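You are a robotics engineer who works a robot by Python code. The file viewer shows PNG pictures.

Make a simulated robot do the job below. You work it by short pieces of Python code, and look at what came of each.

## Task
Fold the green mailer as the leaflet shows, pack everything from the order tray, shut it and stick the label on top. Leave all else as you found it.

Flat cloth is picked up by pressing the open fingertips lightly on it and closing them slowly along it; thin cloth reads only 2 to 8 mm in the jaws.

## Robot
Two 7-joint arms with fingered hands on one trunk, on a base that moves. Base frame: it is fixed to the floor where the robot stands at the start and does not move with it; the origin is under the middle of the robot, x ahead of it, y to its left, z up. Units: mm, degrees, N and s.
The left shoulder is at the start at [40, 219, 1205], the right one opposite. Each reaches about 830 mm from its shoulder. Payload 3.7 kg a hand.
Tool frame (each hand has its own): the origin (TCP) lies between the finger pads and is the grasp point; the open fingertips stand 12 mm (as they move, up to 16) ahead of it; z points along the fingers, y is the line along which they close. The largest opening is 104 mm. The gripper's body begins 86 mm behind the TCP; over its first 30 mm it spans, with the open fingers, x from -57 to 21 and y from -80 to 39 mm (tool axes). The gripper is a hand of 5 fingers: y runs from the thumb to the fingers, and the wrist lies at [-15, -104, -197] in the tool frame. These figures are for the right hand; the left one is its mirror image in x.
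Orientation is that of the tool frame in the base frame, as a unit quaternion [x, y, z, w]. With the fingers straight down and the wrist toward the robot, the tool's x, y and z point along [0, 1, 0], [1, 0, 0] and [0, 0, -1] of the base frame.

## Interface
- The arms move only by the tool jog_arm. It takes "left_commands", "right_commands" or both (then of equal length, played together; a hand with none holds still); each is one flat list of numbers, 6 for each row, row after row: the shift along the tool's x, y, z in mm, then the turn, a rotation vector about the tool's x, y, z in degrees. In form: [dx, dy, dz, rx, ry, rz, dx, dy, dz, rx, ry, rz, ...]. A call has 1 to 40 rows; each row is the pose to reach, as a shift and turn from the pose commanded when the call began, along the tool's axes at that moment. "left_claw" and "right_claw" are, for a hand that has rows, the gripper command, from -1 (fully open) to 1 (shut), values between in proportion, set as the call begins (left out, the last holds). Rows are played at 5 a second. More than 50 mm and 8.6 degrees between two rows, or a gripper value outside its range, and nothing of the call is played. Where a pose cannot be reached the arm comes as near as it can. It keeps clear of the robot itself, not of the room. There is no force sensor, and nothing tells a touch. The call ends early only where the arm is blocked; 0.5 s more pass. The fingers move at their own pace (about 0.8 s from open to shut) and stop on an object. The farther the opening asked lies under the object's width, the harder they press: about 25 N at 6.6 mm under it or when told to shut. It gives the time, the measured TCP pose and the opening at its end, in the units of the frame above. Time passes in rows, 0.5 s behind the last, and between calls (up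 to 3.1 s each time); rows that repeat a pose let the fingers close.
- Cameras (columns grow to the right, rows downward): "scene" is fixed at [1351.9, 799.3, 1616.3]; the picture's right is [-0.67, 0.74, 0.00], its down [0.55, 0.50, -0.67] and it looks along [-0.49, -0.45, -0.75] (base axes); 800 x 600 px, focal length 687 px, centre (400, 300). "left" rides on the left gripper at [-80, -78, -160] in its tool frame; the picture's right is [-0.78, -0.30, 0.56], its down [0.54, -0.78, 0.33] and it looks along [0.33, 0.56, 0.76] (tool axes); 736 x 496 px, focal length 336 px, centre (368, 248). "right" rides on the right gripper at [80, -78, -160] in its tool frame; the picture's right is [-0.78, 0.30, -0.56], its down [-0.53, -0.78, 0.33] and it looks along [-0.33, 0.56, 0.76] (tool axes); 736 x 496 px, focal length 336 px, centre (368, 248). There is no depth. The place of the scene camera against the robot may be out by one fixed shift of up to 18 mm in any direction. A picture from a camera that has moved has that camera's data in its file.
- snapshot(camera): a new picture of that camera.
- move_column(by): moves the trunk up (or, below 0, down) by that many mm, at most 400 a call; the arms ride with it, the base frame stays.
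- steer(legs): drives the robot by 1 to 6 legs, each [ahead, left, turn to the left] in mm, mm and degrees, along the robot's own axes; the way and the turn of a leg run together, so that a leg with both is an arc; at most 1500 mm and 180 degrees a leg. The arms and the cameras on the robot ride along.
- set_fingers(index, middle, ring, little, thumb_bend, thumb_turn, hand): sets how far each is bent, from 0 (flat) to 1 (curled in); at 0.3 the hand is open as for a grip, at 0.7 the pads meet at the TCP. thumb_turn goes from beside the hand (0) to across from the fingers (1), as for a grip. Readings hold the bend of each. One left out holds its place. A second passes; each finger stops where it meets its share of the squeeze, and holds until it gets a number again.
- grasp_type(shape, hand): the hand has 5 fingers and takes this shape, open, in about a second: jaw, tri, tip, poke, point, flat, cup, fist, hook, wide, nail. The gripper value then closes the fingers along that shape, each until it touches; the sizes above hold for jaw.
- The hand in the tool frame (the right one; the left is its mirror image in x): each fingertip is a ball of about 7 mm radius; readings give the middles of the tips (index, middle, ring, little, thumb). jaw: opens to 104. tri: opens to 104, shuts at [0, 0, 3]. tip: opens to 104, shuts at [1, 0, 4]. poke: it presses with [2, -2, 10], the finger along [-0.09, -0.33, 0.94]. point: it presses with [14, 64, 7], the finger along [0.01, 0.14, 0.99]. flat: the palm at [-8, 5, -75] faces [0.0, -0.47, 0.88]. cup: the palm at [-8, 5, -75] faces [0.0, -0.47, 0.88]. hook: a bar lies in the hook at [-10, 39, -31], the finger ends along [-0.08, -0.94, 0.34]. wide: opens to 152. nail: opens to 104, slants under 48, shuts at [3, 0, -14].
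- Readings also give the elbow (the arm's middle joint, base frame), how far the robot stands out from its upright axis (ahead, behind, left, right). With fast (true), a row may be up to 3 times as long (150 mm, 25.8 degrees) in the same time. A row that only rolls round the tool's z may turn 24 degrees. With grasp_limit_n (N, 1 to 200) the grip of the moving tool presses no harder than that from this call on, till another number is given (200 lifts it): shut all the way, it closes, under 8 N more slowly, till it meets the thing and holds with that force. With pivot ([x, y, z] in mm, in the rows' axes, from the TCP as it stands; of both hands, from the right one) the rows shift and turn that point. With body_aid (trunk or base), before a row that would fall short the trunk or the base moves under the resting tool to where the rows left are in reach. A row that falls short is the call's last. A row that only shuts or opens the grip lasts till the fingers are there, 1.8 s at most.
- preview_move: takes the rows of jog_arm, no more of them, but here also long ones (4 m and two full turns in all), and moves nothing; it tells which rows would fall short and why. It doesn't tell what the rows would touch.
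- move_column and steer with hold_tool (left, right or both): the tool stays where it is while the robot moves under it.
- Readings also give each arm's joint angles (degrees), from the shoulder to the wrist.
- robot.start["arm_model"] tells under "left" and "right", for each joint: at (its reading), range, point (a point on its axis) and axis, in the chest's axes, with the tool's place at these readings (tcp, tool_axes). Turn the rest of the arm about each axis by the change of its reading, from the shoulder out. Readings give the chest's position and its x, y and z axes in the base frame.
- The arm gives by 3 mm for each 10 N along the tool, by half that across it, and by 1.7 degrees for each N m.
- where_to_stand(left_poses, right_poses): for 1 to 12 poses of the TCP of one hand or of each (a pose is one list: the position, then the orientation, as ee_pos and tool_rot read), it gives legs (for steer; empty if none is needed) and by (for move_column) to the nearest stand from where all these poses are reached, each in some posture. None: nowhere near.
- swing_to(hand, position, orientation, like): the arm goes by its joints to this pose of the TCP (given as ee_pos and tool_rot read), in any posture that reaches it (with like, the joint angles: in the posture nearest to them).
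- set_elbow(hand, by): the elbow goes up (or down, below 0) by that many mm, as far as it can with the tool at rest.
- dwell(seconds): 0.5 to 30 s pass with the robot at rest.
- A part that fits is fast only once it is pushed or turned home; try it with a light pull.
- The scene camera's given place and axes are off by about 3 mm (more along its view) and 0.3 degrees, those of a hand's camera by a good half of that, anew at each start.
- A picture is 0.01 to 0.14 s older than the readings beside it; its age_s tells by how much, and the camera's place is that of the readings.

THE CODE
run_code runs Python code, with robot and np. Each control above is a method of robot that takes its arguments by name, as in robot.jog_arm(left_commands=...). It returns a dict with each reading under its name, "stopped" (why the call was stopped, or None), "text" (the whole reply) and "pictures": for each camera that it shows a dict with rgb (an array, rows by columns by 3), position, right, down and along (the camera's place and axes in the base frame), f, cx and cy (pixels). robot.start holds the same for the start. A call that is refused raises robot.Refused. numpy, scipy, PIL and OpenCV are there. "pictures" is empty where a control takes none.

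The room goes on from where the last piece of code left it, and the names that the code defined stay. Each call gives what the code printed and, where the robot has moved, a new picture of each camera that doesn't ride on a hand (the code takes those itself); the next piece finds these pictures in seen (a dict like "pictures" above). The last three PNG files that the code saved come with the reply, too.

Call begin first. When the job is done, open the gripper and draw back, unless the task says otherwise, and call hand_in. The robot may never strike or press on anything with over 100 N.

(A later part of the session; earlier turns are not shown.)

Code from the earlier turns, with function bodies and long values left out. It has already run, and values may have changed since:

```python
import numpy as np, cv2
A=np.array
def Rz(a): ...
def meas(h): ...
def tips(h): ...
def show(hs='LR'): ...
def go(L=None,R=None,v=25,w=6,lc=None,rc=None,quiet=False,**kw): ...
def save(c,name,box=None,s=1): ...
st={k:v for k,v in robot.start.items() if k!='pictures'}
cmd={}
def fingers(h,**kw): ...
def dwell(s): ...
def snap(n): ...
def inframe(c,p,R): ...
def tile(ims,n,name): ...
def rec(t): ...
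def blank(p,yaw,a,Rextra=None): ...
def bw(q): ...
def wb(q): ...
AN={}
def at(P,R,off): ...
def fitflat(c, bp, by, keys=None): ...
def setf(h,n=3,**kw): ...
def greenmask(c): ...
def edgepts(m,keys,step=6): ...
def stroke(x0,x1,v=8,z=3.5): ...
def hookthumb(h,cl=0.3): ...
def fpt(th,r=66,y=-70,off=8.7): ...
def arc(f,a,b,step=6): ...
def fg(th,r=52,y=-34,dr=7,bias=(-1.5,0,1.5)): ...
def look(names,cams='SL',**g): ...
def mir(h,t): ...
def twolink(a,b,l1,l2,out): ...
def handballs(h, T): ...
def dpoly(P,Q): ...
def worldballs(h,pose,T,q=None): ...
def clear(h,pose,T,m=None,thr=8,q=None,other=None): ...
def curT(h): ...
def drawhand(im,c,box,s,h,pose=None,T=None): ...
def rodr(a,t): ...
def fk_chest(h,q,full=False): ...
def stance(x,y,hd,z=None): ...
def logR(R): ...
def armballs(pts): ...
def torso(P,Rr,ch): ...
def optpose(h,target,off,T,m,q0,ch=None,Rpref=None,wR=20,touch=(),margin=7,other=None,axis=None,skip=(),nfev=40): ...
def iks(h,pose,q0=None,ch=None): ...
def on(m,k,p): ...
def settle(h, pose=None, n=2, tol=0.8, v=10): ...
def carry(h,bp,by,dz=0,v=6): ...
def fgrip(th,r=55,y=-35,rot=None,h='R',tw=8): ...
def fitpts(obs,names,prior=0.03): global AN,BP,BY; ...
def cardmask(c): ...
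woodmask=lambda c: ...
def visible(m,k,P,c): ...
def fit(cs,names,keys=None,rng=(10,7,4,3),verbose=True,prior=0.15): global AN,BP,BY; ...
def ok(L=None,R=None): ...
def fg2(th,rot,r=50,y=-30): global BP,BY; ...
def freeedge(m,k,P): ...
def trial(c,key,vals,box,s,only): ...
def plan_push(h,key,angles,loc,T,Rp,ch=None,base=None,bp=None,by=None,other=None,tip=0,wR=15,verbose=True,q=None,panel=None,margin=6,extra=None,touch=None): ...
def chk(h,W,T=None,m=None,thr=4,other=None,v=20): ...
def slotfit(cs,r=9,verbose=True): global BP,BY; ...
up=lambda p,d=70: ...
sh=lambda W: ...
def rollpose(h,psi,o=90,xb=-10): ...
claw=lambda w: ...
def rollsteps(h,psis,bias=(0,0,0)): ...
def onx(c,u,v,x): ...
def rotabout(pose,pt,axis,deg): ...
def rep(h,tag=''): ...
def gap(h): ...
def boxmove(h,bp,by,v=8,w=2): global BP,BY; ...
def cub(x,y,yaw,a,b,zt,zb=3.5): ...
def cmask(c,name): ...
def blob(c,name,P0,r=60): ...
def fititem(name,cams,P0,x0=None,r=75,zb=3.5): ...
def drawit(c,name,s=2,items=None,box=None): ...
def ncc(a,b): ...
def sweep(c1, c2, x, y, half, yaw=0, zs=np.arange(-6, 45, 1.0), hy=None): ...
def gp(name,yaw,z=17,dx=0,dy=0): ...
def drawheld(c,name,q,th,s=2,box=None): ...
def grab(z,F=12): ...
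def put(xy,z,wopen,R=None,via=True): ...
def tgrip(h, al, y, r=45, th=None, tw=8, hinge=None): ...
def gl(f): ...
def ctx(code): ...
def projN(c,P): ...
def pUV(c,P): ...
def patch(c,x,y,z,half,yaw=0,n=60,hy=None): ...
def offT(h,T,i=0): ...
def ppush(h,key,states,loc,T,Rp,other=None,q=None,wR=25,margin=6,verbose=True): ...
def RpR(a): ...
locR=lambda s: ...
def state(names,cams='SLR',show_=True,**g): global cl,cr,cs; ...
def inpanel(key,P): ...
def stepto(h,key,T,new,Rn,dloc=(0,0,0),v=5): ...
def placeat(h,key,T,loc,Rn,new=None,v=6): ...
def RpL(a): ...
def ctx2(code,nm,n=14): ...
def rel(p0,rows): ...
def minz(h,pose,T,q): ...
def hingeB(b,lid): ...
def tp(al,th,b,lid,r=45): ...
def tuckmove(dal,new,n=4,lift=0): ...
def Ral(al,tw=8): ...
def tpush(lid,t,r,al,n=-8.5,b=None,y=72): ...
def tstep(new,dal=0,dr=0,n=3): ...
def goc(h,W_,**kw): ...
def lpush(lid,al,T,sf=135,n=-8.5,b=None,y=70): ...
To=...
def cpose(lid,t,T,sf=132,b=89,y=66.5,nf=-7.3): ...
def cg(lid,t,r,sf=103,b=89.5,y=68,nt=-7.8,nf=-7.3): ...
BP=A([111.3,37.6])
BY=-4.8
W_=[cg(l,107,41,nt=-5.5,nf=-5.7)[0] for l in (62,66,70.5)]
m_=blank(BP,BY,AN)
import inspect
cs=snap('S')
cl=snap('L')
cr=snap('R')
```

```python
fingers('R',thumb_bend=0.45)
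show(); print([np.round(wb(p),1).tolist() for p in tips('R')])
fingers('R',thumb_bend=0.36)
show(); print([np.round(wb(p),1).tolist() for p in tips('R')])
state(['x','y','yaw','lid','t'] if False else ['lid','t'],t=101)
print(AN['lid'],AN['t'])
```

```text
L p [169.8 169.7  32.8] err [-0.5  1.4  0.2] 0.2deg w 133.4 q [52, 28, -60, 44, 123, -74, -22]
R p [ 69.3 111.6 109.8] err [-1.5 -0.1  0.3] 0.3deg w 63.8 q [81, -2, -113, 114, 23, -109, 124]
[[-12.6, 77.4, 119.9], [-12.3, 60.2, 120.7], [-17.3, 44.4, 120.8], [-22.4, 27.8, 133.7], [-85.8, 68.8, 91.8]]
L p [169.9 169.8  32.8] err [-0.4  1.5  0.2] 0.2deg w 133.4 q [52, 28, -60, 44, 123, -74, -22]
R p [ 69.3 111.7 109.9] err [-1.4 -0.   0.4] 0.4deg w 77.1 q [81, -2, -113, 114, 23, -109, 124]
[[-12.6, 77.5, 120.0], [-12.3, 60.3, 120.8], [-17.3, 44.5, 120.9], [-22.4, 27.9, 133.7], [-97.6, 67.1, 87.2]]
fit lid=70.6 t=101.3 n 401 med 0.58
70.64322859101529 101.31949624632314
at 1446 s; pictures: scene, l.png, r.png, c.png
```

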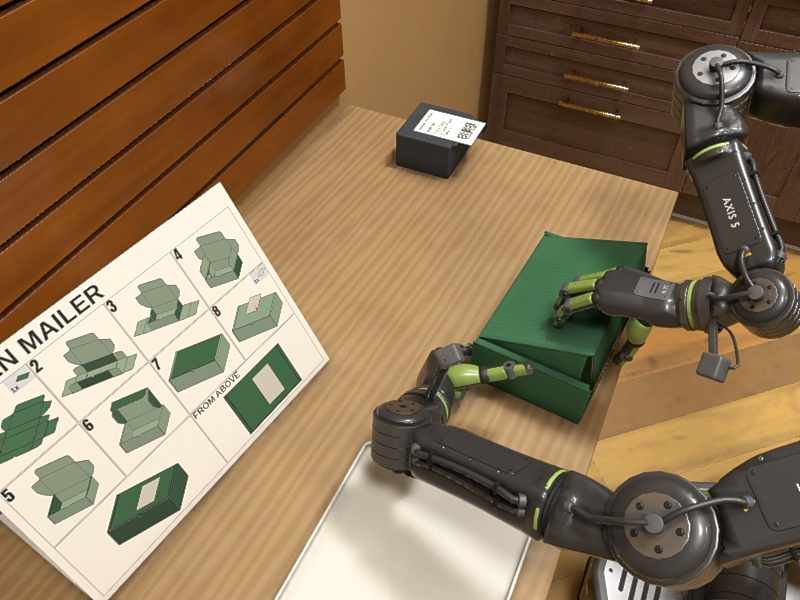

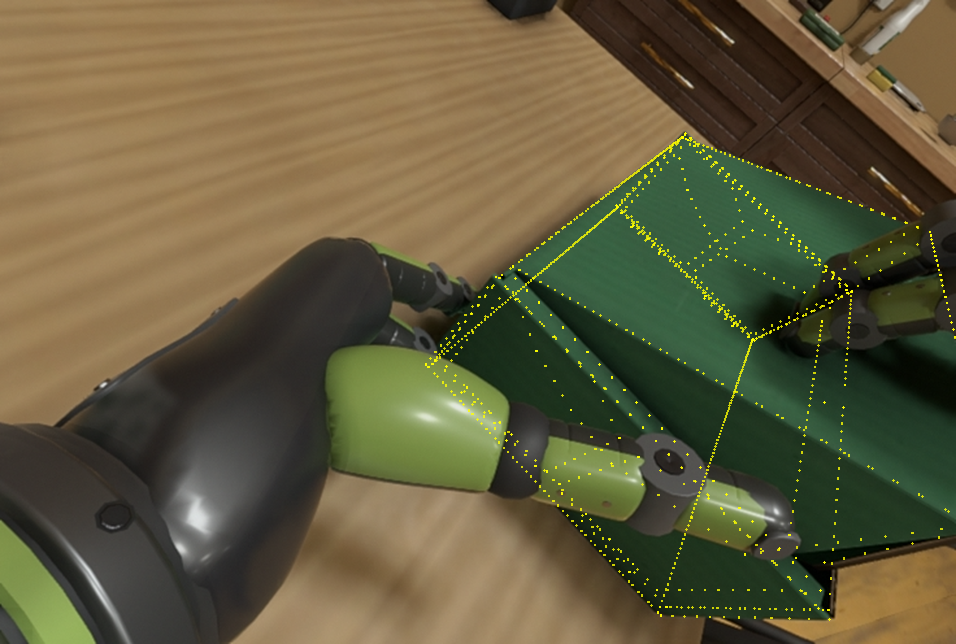

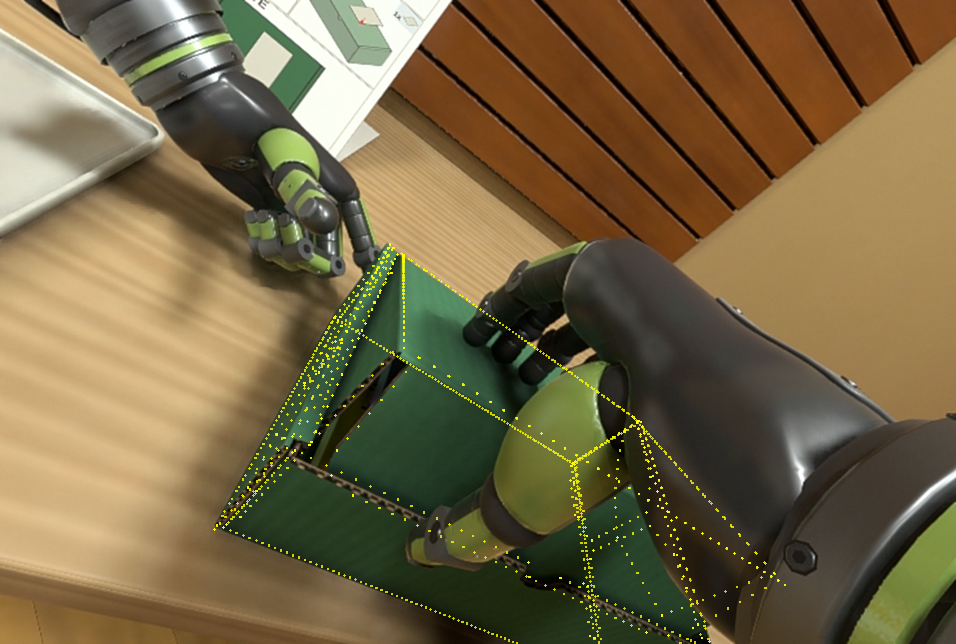

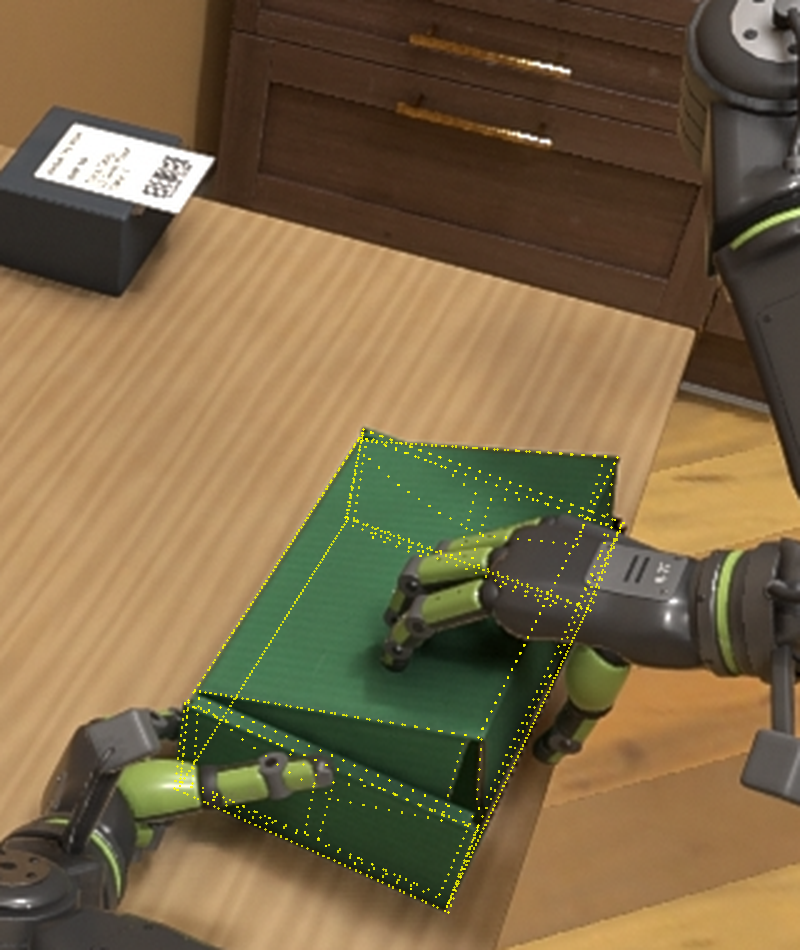

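```python
T=curT('R')
print([np.round(inpanel('lid',p),1).tolist() for p in tips('R')])
print(np.round(cmd['R'][0],1))
for th in (71,75,80,85,90,92):
    for al in (23,):
        p=lpush(th,al,T,sf=104,n=-7.3,y=68)
        print(th,al,p[0].round(1),ok(R=[p])[:200])
```

```text
[[103.1, 77.5, -5.7], [103.2, 60.3, -6.5], [107.9, 44.5, -4.9], [117.1, 27.9, -15.1], [171.5, 67.1, 54.5]]
[ 70.7 111.7 109.5]
71 23 [ 68.6 111.  110.6] every row is in reach right fingertips at the last pose, as now bent (base frame): [[777.0, 561.0, 922.0], [760.0, 557.0, 924.0], [743.0, 559.0, 925.0], [727.0, 560.0, 936.0], [749.0, 642.0, 890.0]]
75 23 [ 65.9 111.2 103.8] every row is in reach right fingertips at the last pose, as now bent (base frame): [[777.0, 564.0, 916.0], [759.0, 560.0, 917.0], [743.0, 561.0, 918.0], [726.0, 563.0, 929.0], [749.0, 645.0, 883.0]]
80 23 [ 63.2 111.5  95.1] every row is in reach right fingertips at the last pose, as now bent (base frame): [[776.0, 567.0, 907.0], [759.0, 562.0, 908.0], [742.0, 564.0, 909.0], [726.0, 565.0, 921.0], [748.0, 648.0, 874.0]]
85 23 [ 61.3 111.6  86.3] every row is in reach right fingertips at the last pose, as now bent (base frame): [[776.0, 569.0, 898.0], [758.0, 564.0, 899.0], [742.0, 566.0, 901.0], [725.0, 567.0, 912.0], [748.0, 649.0, 865.0]]
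90 23 [ 60.1 111.7  77.2] every row is in reach right fingertips at the last pose, as now bent (base frame): [[776.0, 570.0, 889.0], [758.0, 566.0, 890.0], [742.0, 567.0, 892.0], [725.0, 568.0, 903.0], [747.0, 651.0, 856.0]]
92 23 [ 59.8 111.8  73.6] every row is in reach right fingertips at the last pose, as now bent (base frame): [[776.0, 570.0, 886.0], [758.0, 566.0, 887.0], [741.0, 567.0, 888.0], [725.0, 568.0, 899.0], [747.0, 651.0, 853.0]]
at 1446 s; pictures: scene
```

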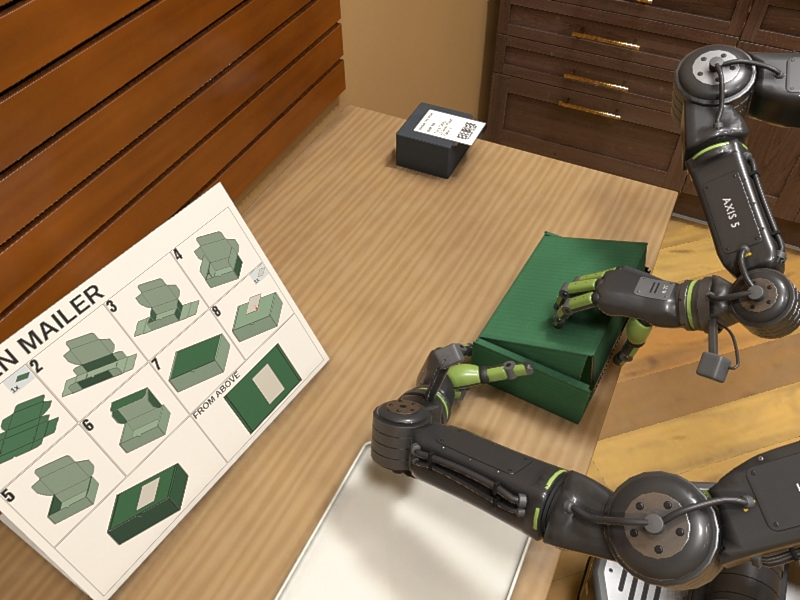

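```python
TP=curT('R').copy()
LP=lambda th: lpush(th,23,TP,sf=103.3,n=-6.2,y=69)
go(R=[LP(73),LP(75.5),LP(78)],v=4,w=2)
print([np.round(inpanel('lid',p),1).tolist() for p in tips('R')])
state(['lid','t'],lid=78,t=99)
```

```text
R p [ 64.4 112.4  99.7] err [-0.3  0.1  2.3] 0.3deg w 77.5 q [76, -2, -112, 113, 18, -111, 121]
[[103.8, 79.5, 5.0], [103.8, 60.2, 3.1], [109.1, 44.7, 6.3], [118.4, 28.2, -4.0], [171.9, 66.8, 65.4]]
fit lid=77.0 t=98.6 n 401 med 0.52
at 1448 s; pictures: scene, l.png, r.png, c.png
```

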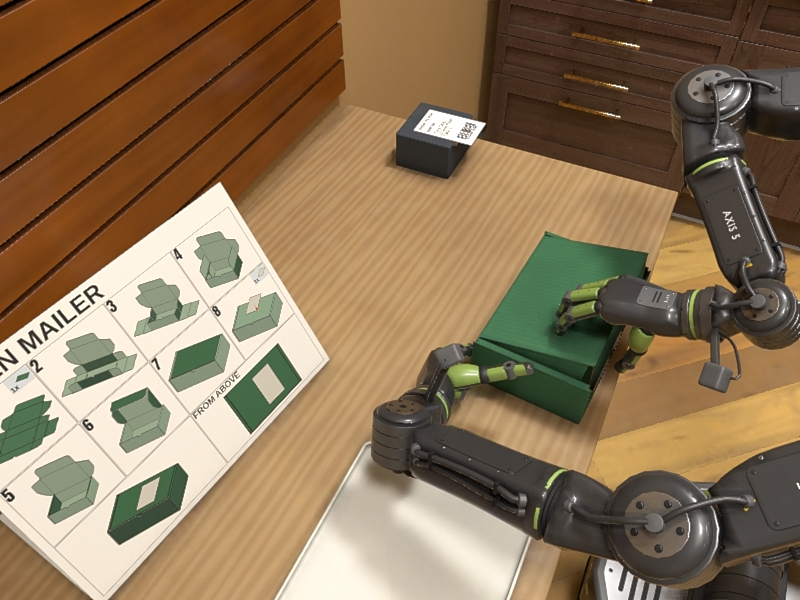

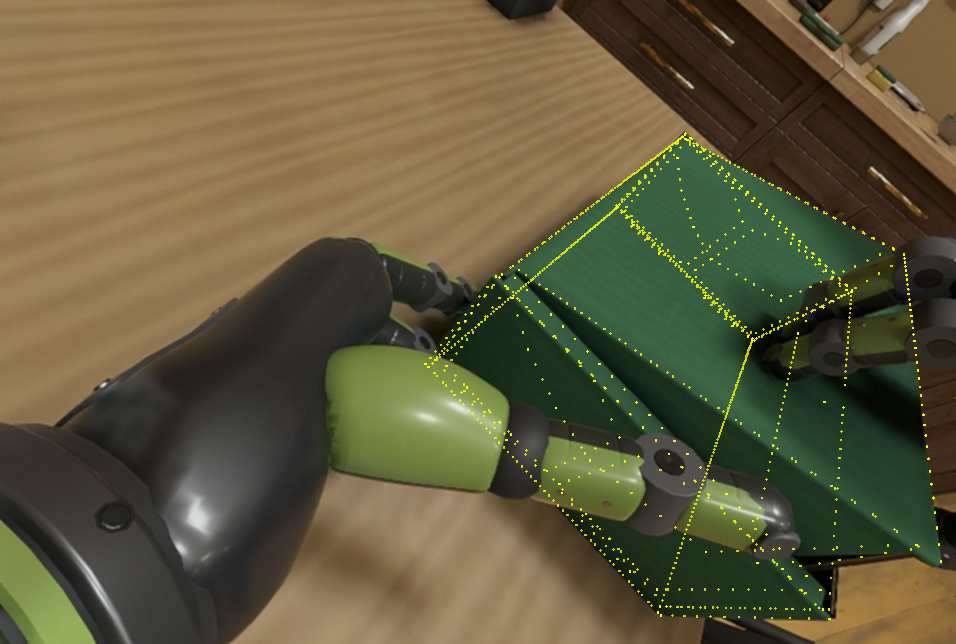

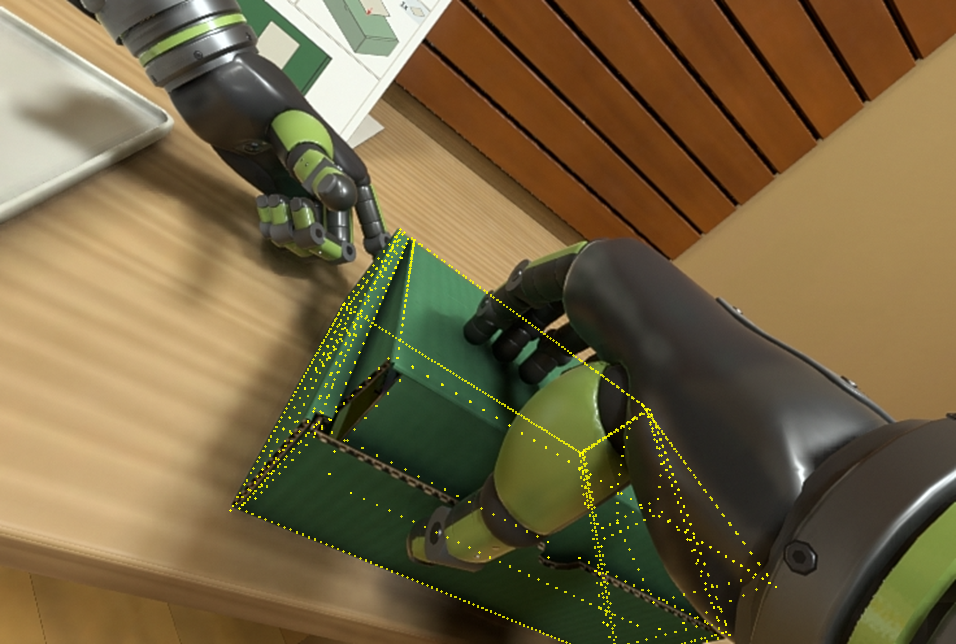

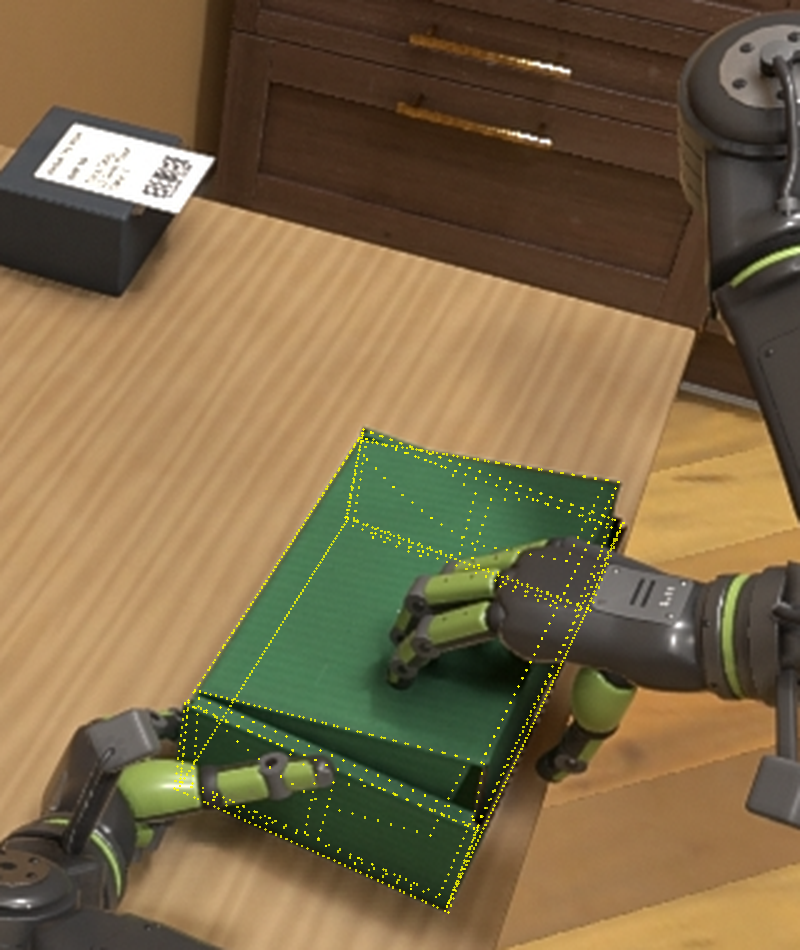

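```python
m=blank(BP,BY,AN)
print(type(m), list(m.keys()) if hasattr(m,'keys') else '')
try:
    for k in ('dL','t'):
        print(k, m[k] if not isinstance(m[k],dict) else m[k].keys())
except Exception as e: print(e)
for th in (80,82):
    go(R=[LP(th)],v=3,w=2)
    print([np.round(wb(p),1).tolist() for p in tips('R')][:3])
state(['lid','t'],lid=81,t=96)
```

```text
<class 'dict'> ['base', '_base', 'f', '_f', 'b', '_b', 'lid', '_lid', 't', '_t', 'feL', '_feL', 'beL', '_beL', 'dL', '_dL', 'oL', '_oL', 'sL', '_sL', 'iL', '_iL', 'slotaL', '_slotaL', 'slotbL', '_slotbL', 'feR', '_feR', 'beR', '_beR', 'dR', '_dR', 'oR', '_oR', 'sR', '_sR', 'iR', '_iR', 'slotaR', '_slotaR', 'slotbR', '_slotbR']
dL [[198.94367816 146.37277821  79.70859833]
 [193.67176222 146.83760516  66.59407057]
 [173.66722999 148.60141284  51.97532669]
 [145.68679465 151.0684591   38.30020619]
 [116.96396068 153.60096295  29.95842982]
 [ 59.89984315 158.6323292   44.07833934]
 [ 53.86541327 159.16438732 115.60667338]]
t [[ 27.06992964 -67.35756662 117.28191688]
 [ 46.56811623 153.78451603 117.28191688]
 [ 41.67556893 154.2158939   63.50574285]
 [ 40.05858512 149.33906659  50.55962688]
 [ 38.46378578 136.42924739  45.5803515 ]
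 [ 22.12746729 -48.851957    45.5803515 ]
 [ 21.43869523 -61.84166099  50.55962688]
 [ 22.17738234 -66.92618875  63.50574285]]
R p [ 62.8 111.1  94.5] err [-0.9 -1.3  0.6] 0.3deg w 77.5 q [76, -2, -113, 113, 18, -111, 121]
[[-18.4, 78.0, 105.0], [-18.0, 59.4, 105.3], [-23.7, 43.3, 105.7]]
R p [ 60.8 111.7  90.6] err [-2.1 -0.8  0.2] 0.3deg w 77.5 q [75, -2, -113, 112, 17, -111, 122]
[[-20.4, 78.5, 101.1], [-19.9, 59.9, 101.6], [-25.8, 43.7, 101.8]]
fit lid=81.8 t=96.9? n 415 med 0.59
at 1449 s; pictures: scene, l.png, r.png, c.png
```

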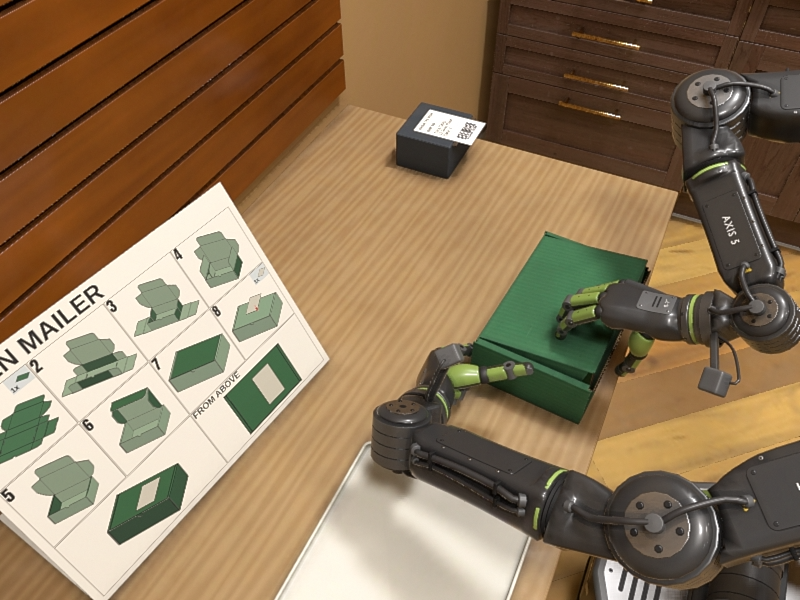

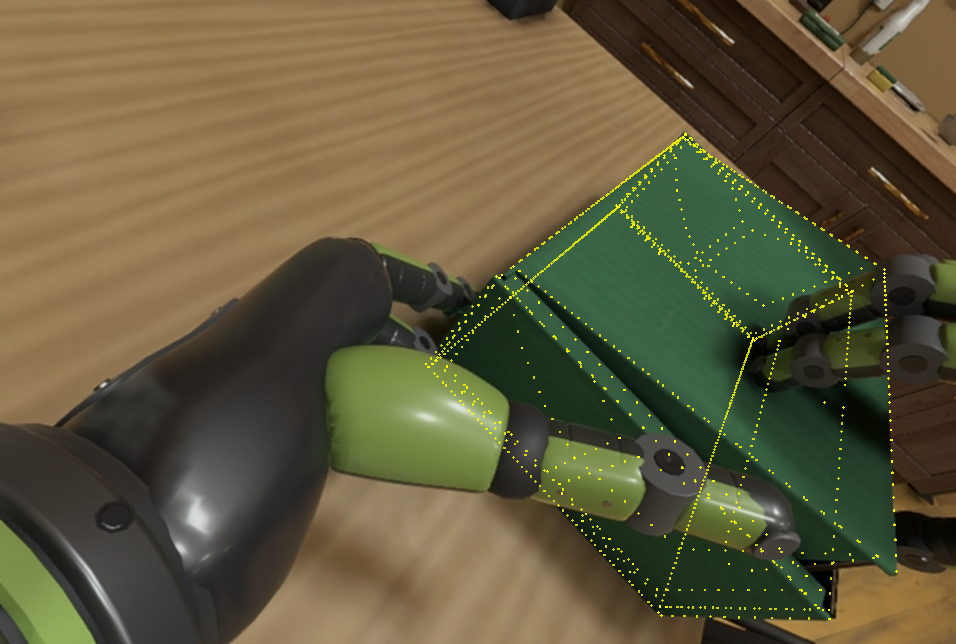

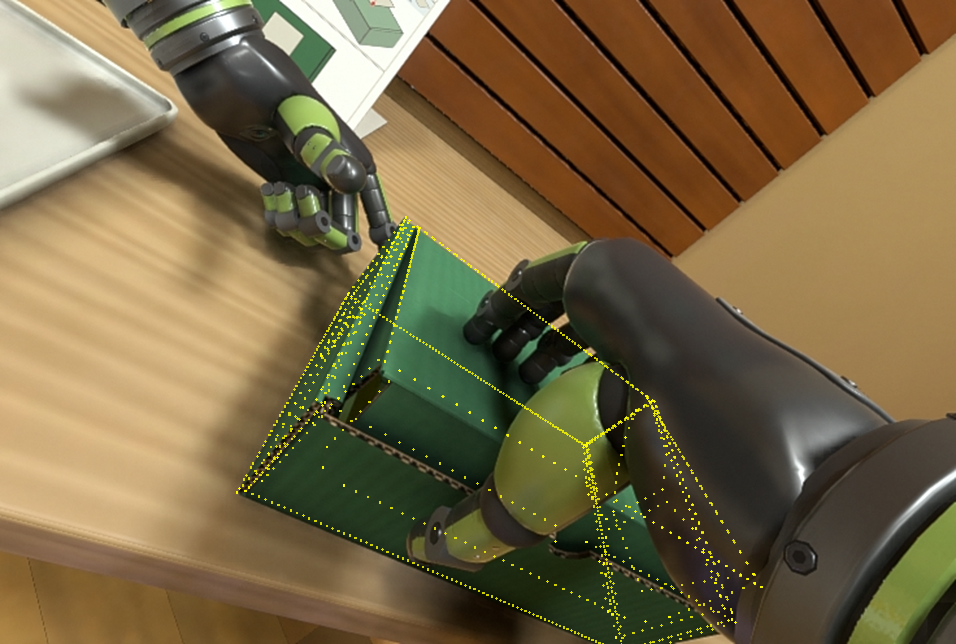

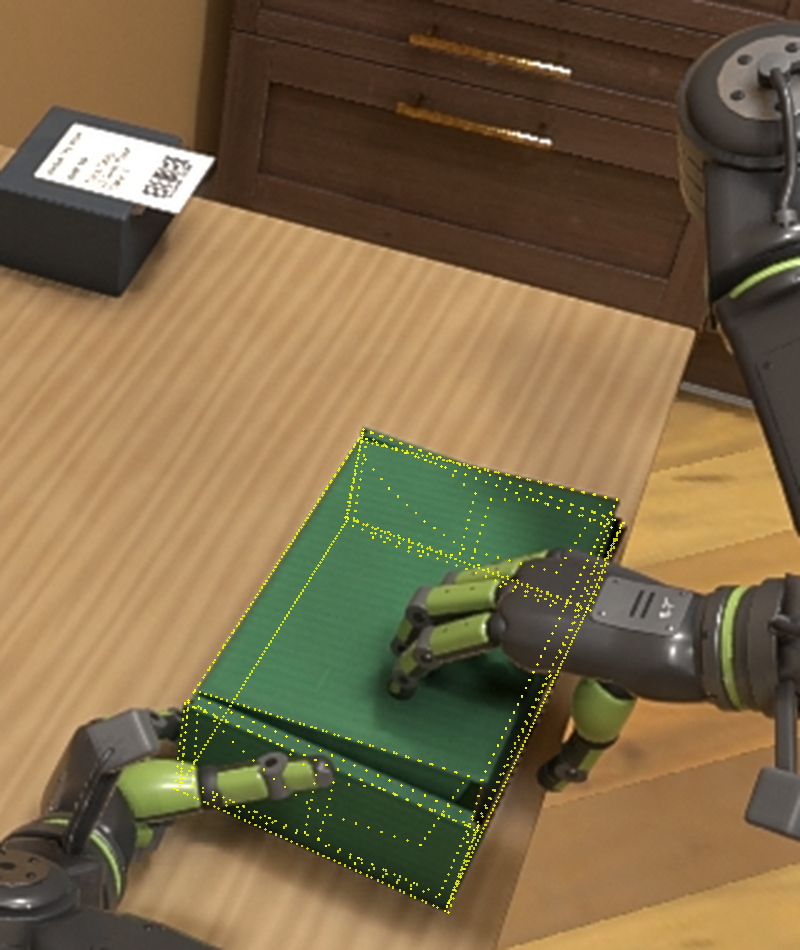

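```python
for th in (84,86,88,90):
    go(R=[LP(th)],v=3,w=2)
    e=meas('R')[0]-cmd['R'][0]
    print(th,[np.round(wb(p),1).tolist() for p in tips('R')][:3])
    if e[2]>3.5: break
state(['lid'],lid=th-0.5,t=91)
```

```text
R p [ 60.8 110.7  87.7] err [-1.4 -1.9  0.8] 0.3deg w 77.5 q [75, -2, -113, 112, 17, -111, 122]
84 [[-20.3, 77.4, 98.2], [-20.1, 59.0, 99.2], [-25.7, 42.7, 98.9]]
R p [ 60.7 110.3  85.4] err [-1.  -2.3  2.1] 0.3deg w 77.4 q [74, -2, -114, 112, 16, -110, 122]
86 [[-20.4, 77.0, 95.9], [-20.2, 58.6, 96.9], [-25.8, 42.3, 96.6]]
R p [ 59.4 112.   82.2] err [-1.8 -0.6  2.5] 0.3deg w 77.4 q [74, -2, -114, 111, 16, -110, 122]
88 [[-21.9, 78.7, 92.7], [-21.2, 59.8, 93.9], [-27.3, 44.0, 93.4]]
R p [ 57.9 113.2  76.6] err [-2.9  0.5  0.5] 0.3deg w 77.0 q [71, -1, -112, 111, 13, -111, 119]
90 [[-23.4, 79.7, 87.0], [-24.0, 61.0, 87.6], [-28.8, 45.0, 87.7]]
fit lid=89.5 n 404 med 0.48
at 1453 s; pictures: scene, l.png, r.png, c.png
```

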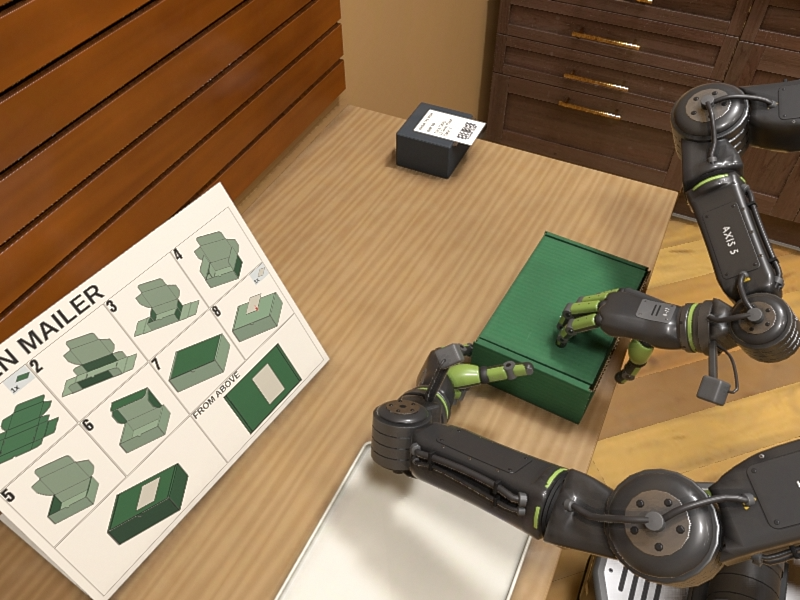

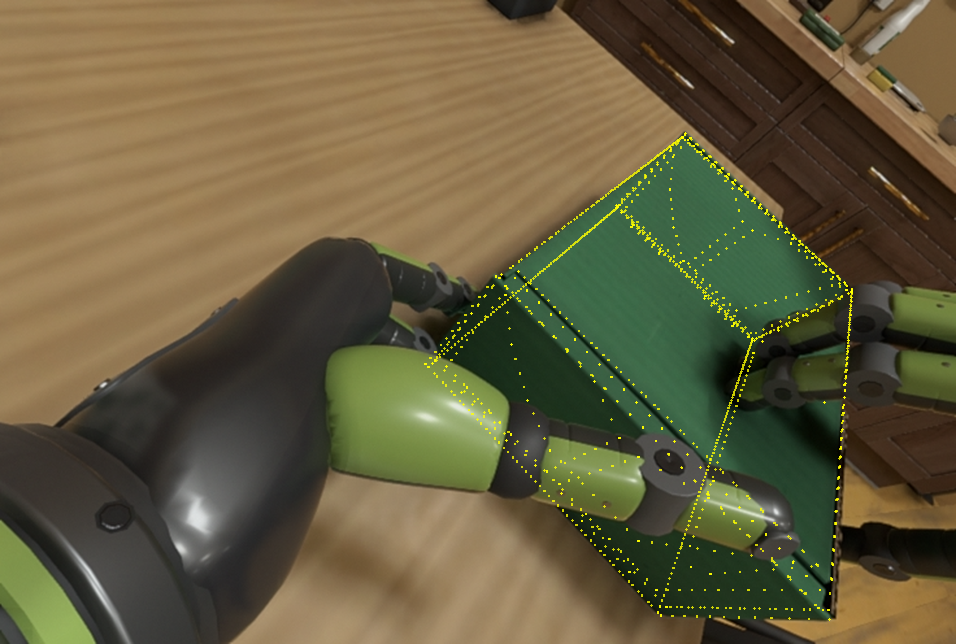

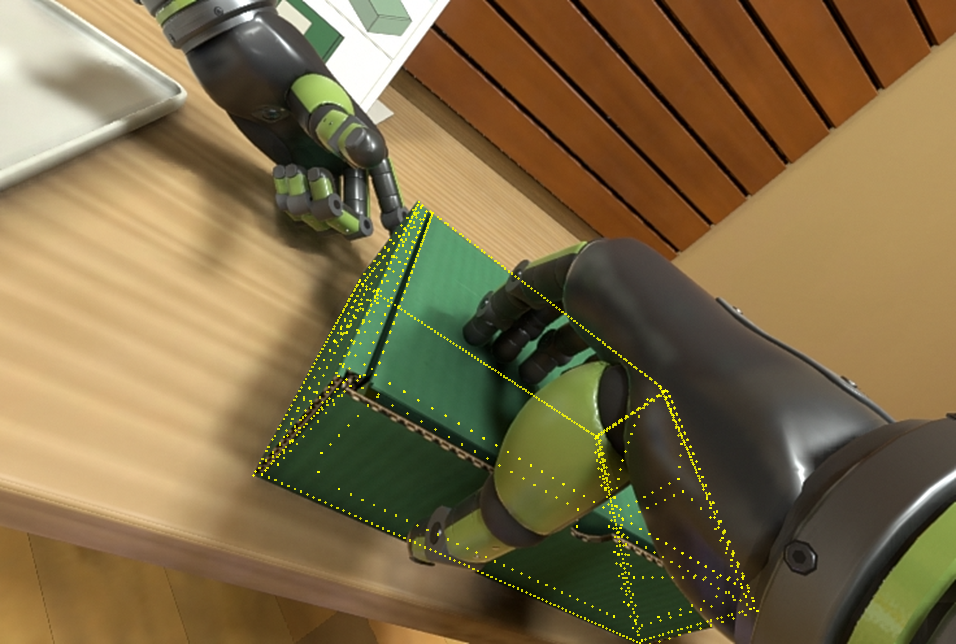

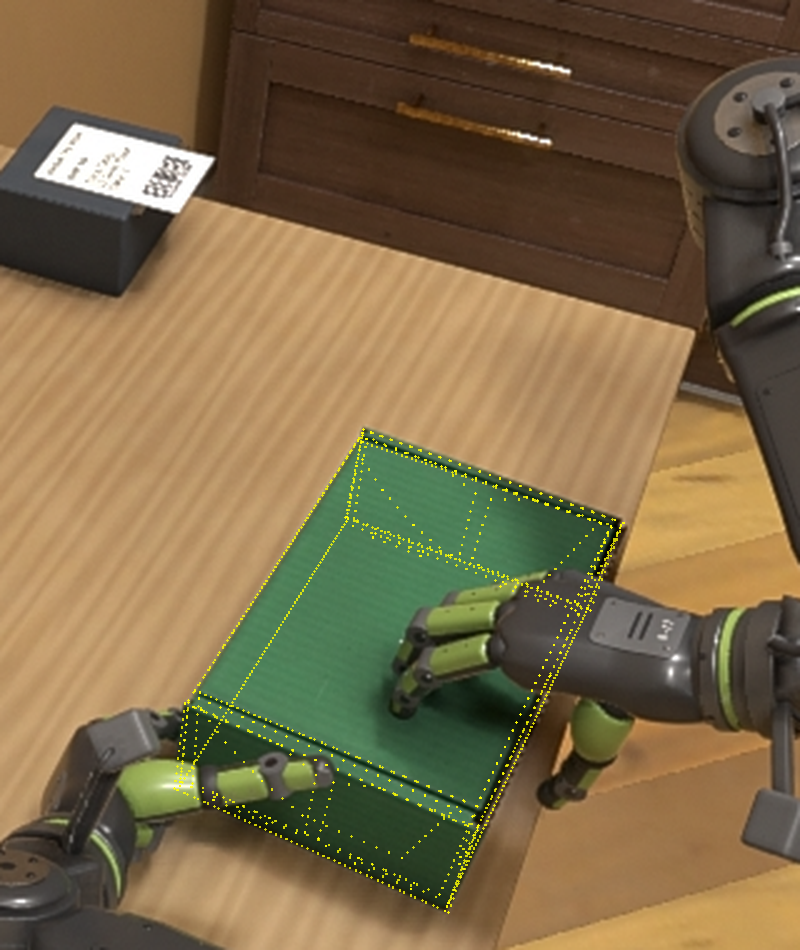

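```python
go(R=[LP(91.5)],v=2,w=2)
print([np.round(wb(p),1).tolist() for p in tips('R')][:3])
dwell(30); show()
state(['lid'],lid=90.5,t=90,show_=False)
p=cmd['R']
go(R=[up(p,6)],v=2,w=2)
state(['lid'],show_=False)
go(R=[up(p,16)],v=4,w=2)
print([np.round(wb(p),1).tolist() for p in tips('R')][:3])
dwell(3)
state(['lid'])
```

```text
R p [ 59.2 112.1  74.6] err [-1.5 -0.6  1.2] 0.2deg w 76.9 q [71, -1, -113, 111, 13, -110, 120]
[[-22.1, 78.6, 85.1], [-22.7, 59.9, 85.7], [-27.5, 43.9, 85.8]]
L p [169.8 169.8  32.8] err [-0.5  1.5  0.2] 0.0deg w 133.4 q [52, 28, -60, 44, 123, -74, -22]
R p [ 59.2 112.   74.5] err [-1.5 -0.7  1.1] 0.2deg w 76.9 q [71, -1, -113, 111, 13, -110, 120]
fit lid=91.8? n 370 med 0.5
R p [ 58.5 112.1  79.5] err [-2.2 -0.6  0.1] 0.3deg w 73.4 q [71, -1, -112, 111, 13, -111, 119]
fit lid=91.8? n 372 med 0.48
R p [ 59.2 112.5  89.6] err [-1.5 -0.2  0.2] 0.2deg w 73.3 q [72, -1, -111, 112, 14, -112, 118]
[[-22.1, 79.0, 100.0], [-22.7, 60.3, 100.6], [-27.5, 44.3, 100.7]]
fit lid=91.8? n 374 med 0.49
at 1488 s; pictures: scene, l.png, r.png, c.png
```

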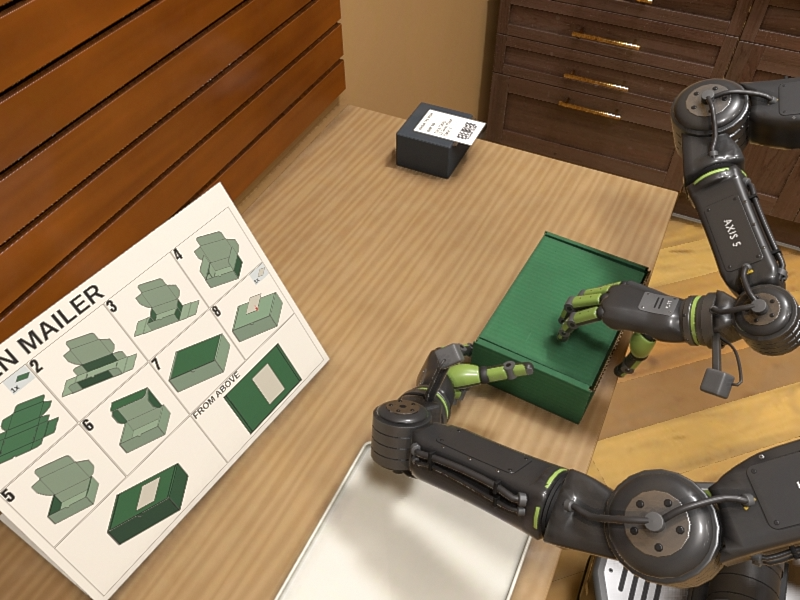

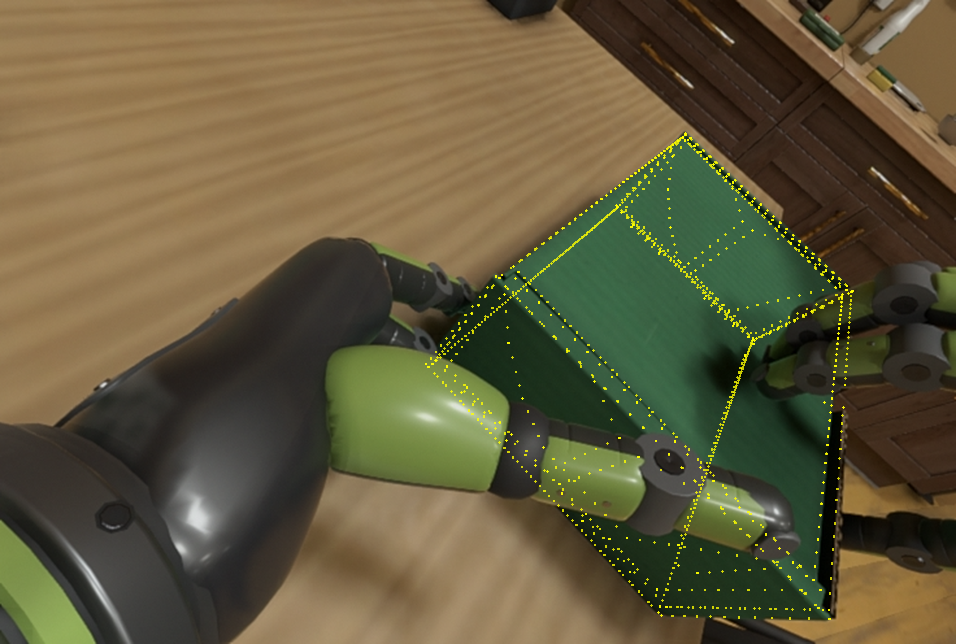

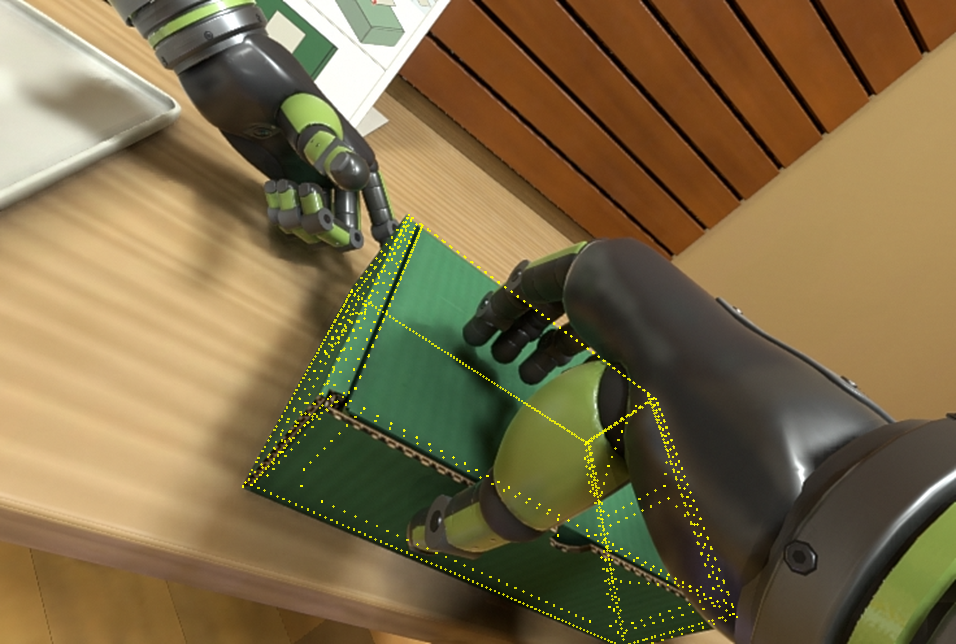

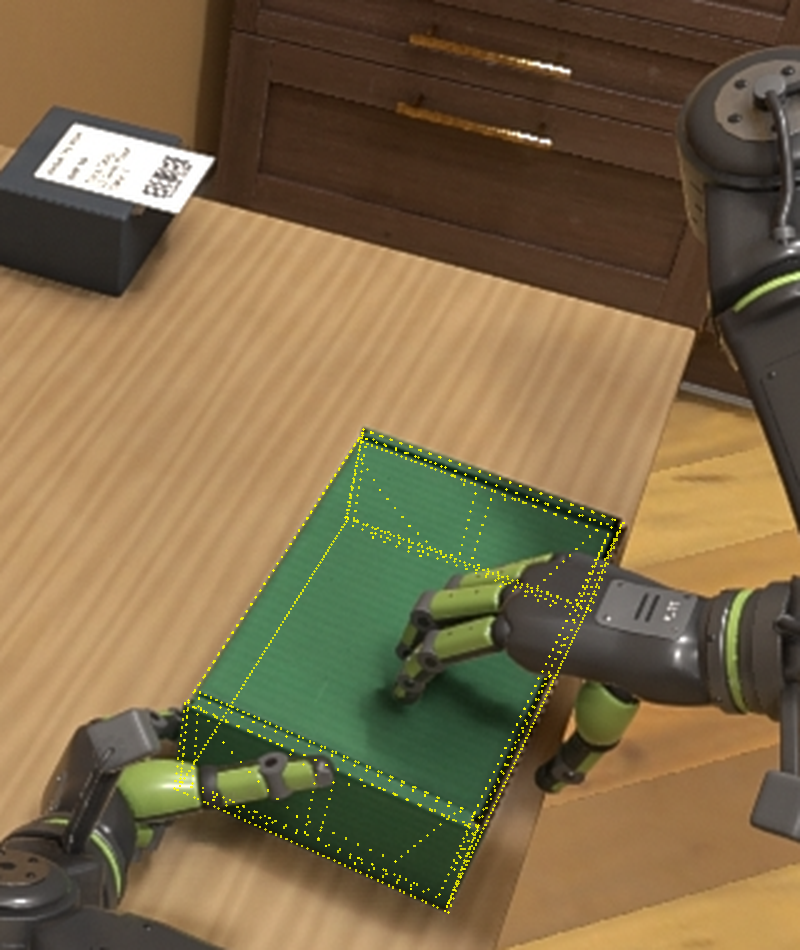

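```python
pL=cmd['L']; xb_=Rz(BY)@A([1,0,0]); yb_=Rz(BY)@A([0,1,0])
W1=[(pL[0]+xb_*12+A([0,0,3]),pL[1]),(pL[0]+xb_*16+yb_*20+A([0,0,60]),pL[1]),(pL[0]+xb_*16+yb_*40+A([0,0,140]),pL[1])]
chk('L',W1)
pR=cmd['R']
W2=[(pR[0]+A([0,0,60]),pR[1]),(pR[0]+A([20,-60,85]),pR[1])]
chk('R',W2)
```

```text
every row is in reach left fingertips at the last pose, as now bent (base frame): [[862.0, 456.0, 968.0], [942.0, 487.0, 994.0], [956.0, 486.0, 985.0], [965.0, 484.0, 978.0], [907.0, 564.0, 1062.0]]
every row is in reach right fingertips at the last pose, as now bent (base frame): [[725.0, 532.0, 987.0], [709.0, 529.0, 988.0], [691.0, 530.0, 989.0], [674.0, 531.0, 1000.0], [699.0, 609.0, 953.0]]
at 1488 s; pictures: scene
```

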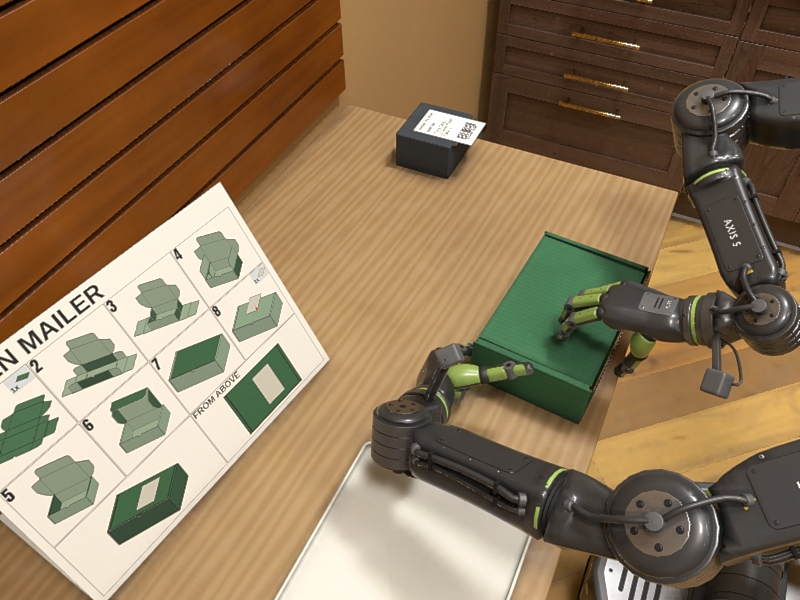

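```python
go(L=W1[:1],v=5)
go(L=W1[1:],v=20)
go(R=W2,v=20)
state(['x','y','yaw','lid'])
print(BP,BY,AN['lid'])
```

```text
L p [181.9 168.1  34.8] err [-0.4  0.8 -0.8] 0.2deg w 133.4 q [54, 25, -60, 38, 122, -76, -24]
L p [188.4 207.4 171.2] err [-1.4  0.6 -1.4] 0.2deg w 133.4 q [62, 38, -58, 57, 124, -80, -6]
R p [ 78.7  52.1 175.5] err [-2.  -0.6  1.1] 0.3deg w 73.3 q [85, 11, -104, 127, 24, -112, 116]
fit x=109.3 y=36.6 yaw=-4.9 lid=91.8? n 348 med 0.39
[109.29205655  36.5581217 ] -4.9297525555343045 91.77386867143002
at 1494 s; pictures: scene, l.png, r.png, c.png
```

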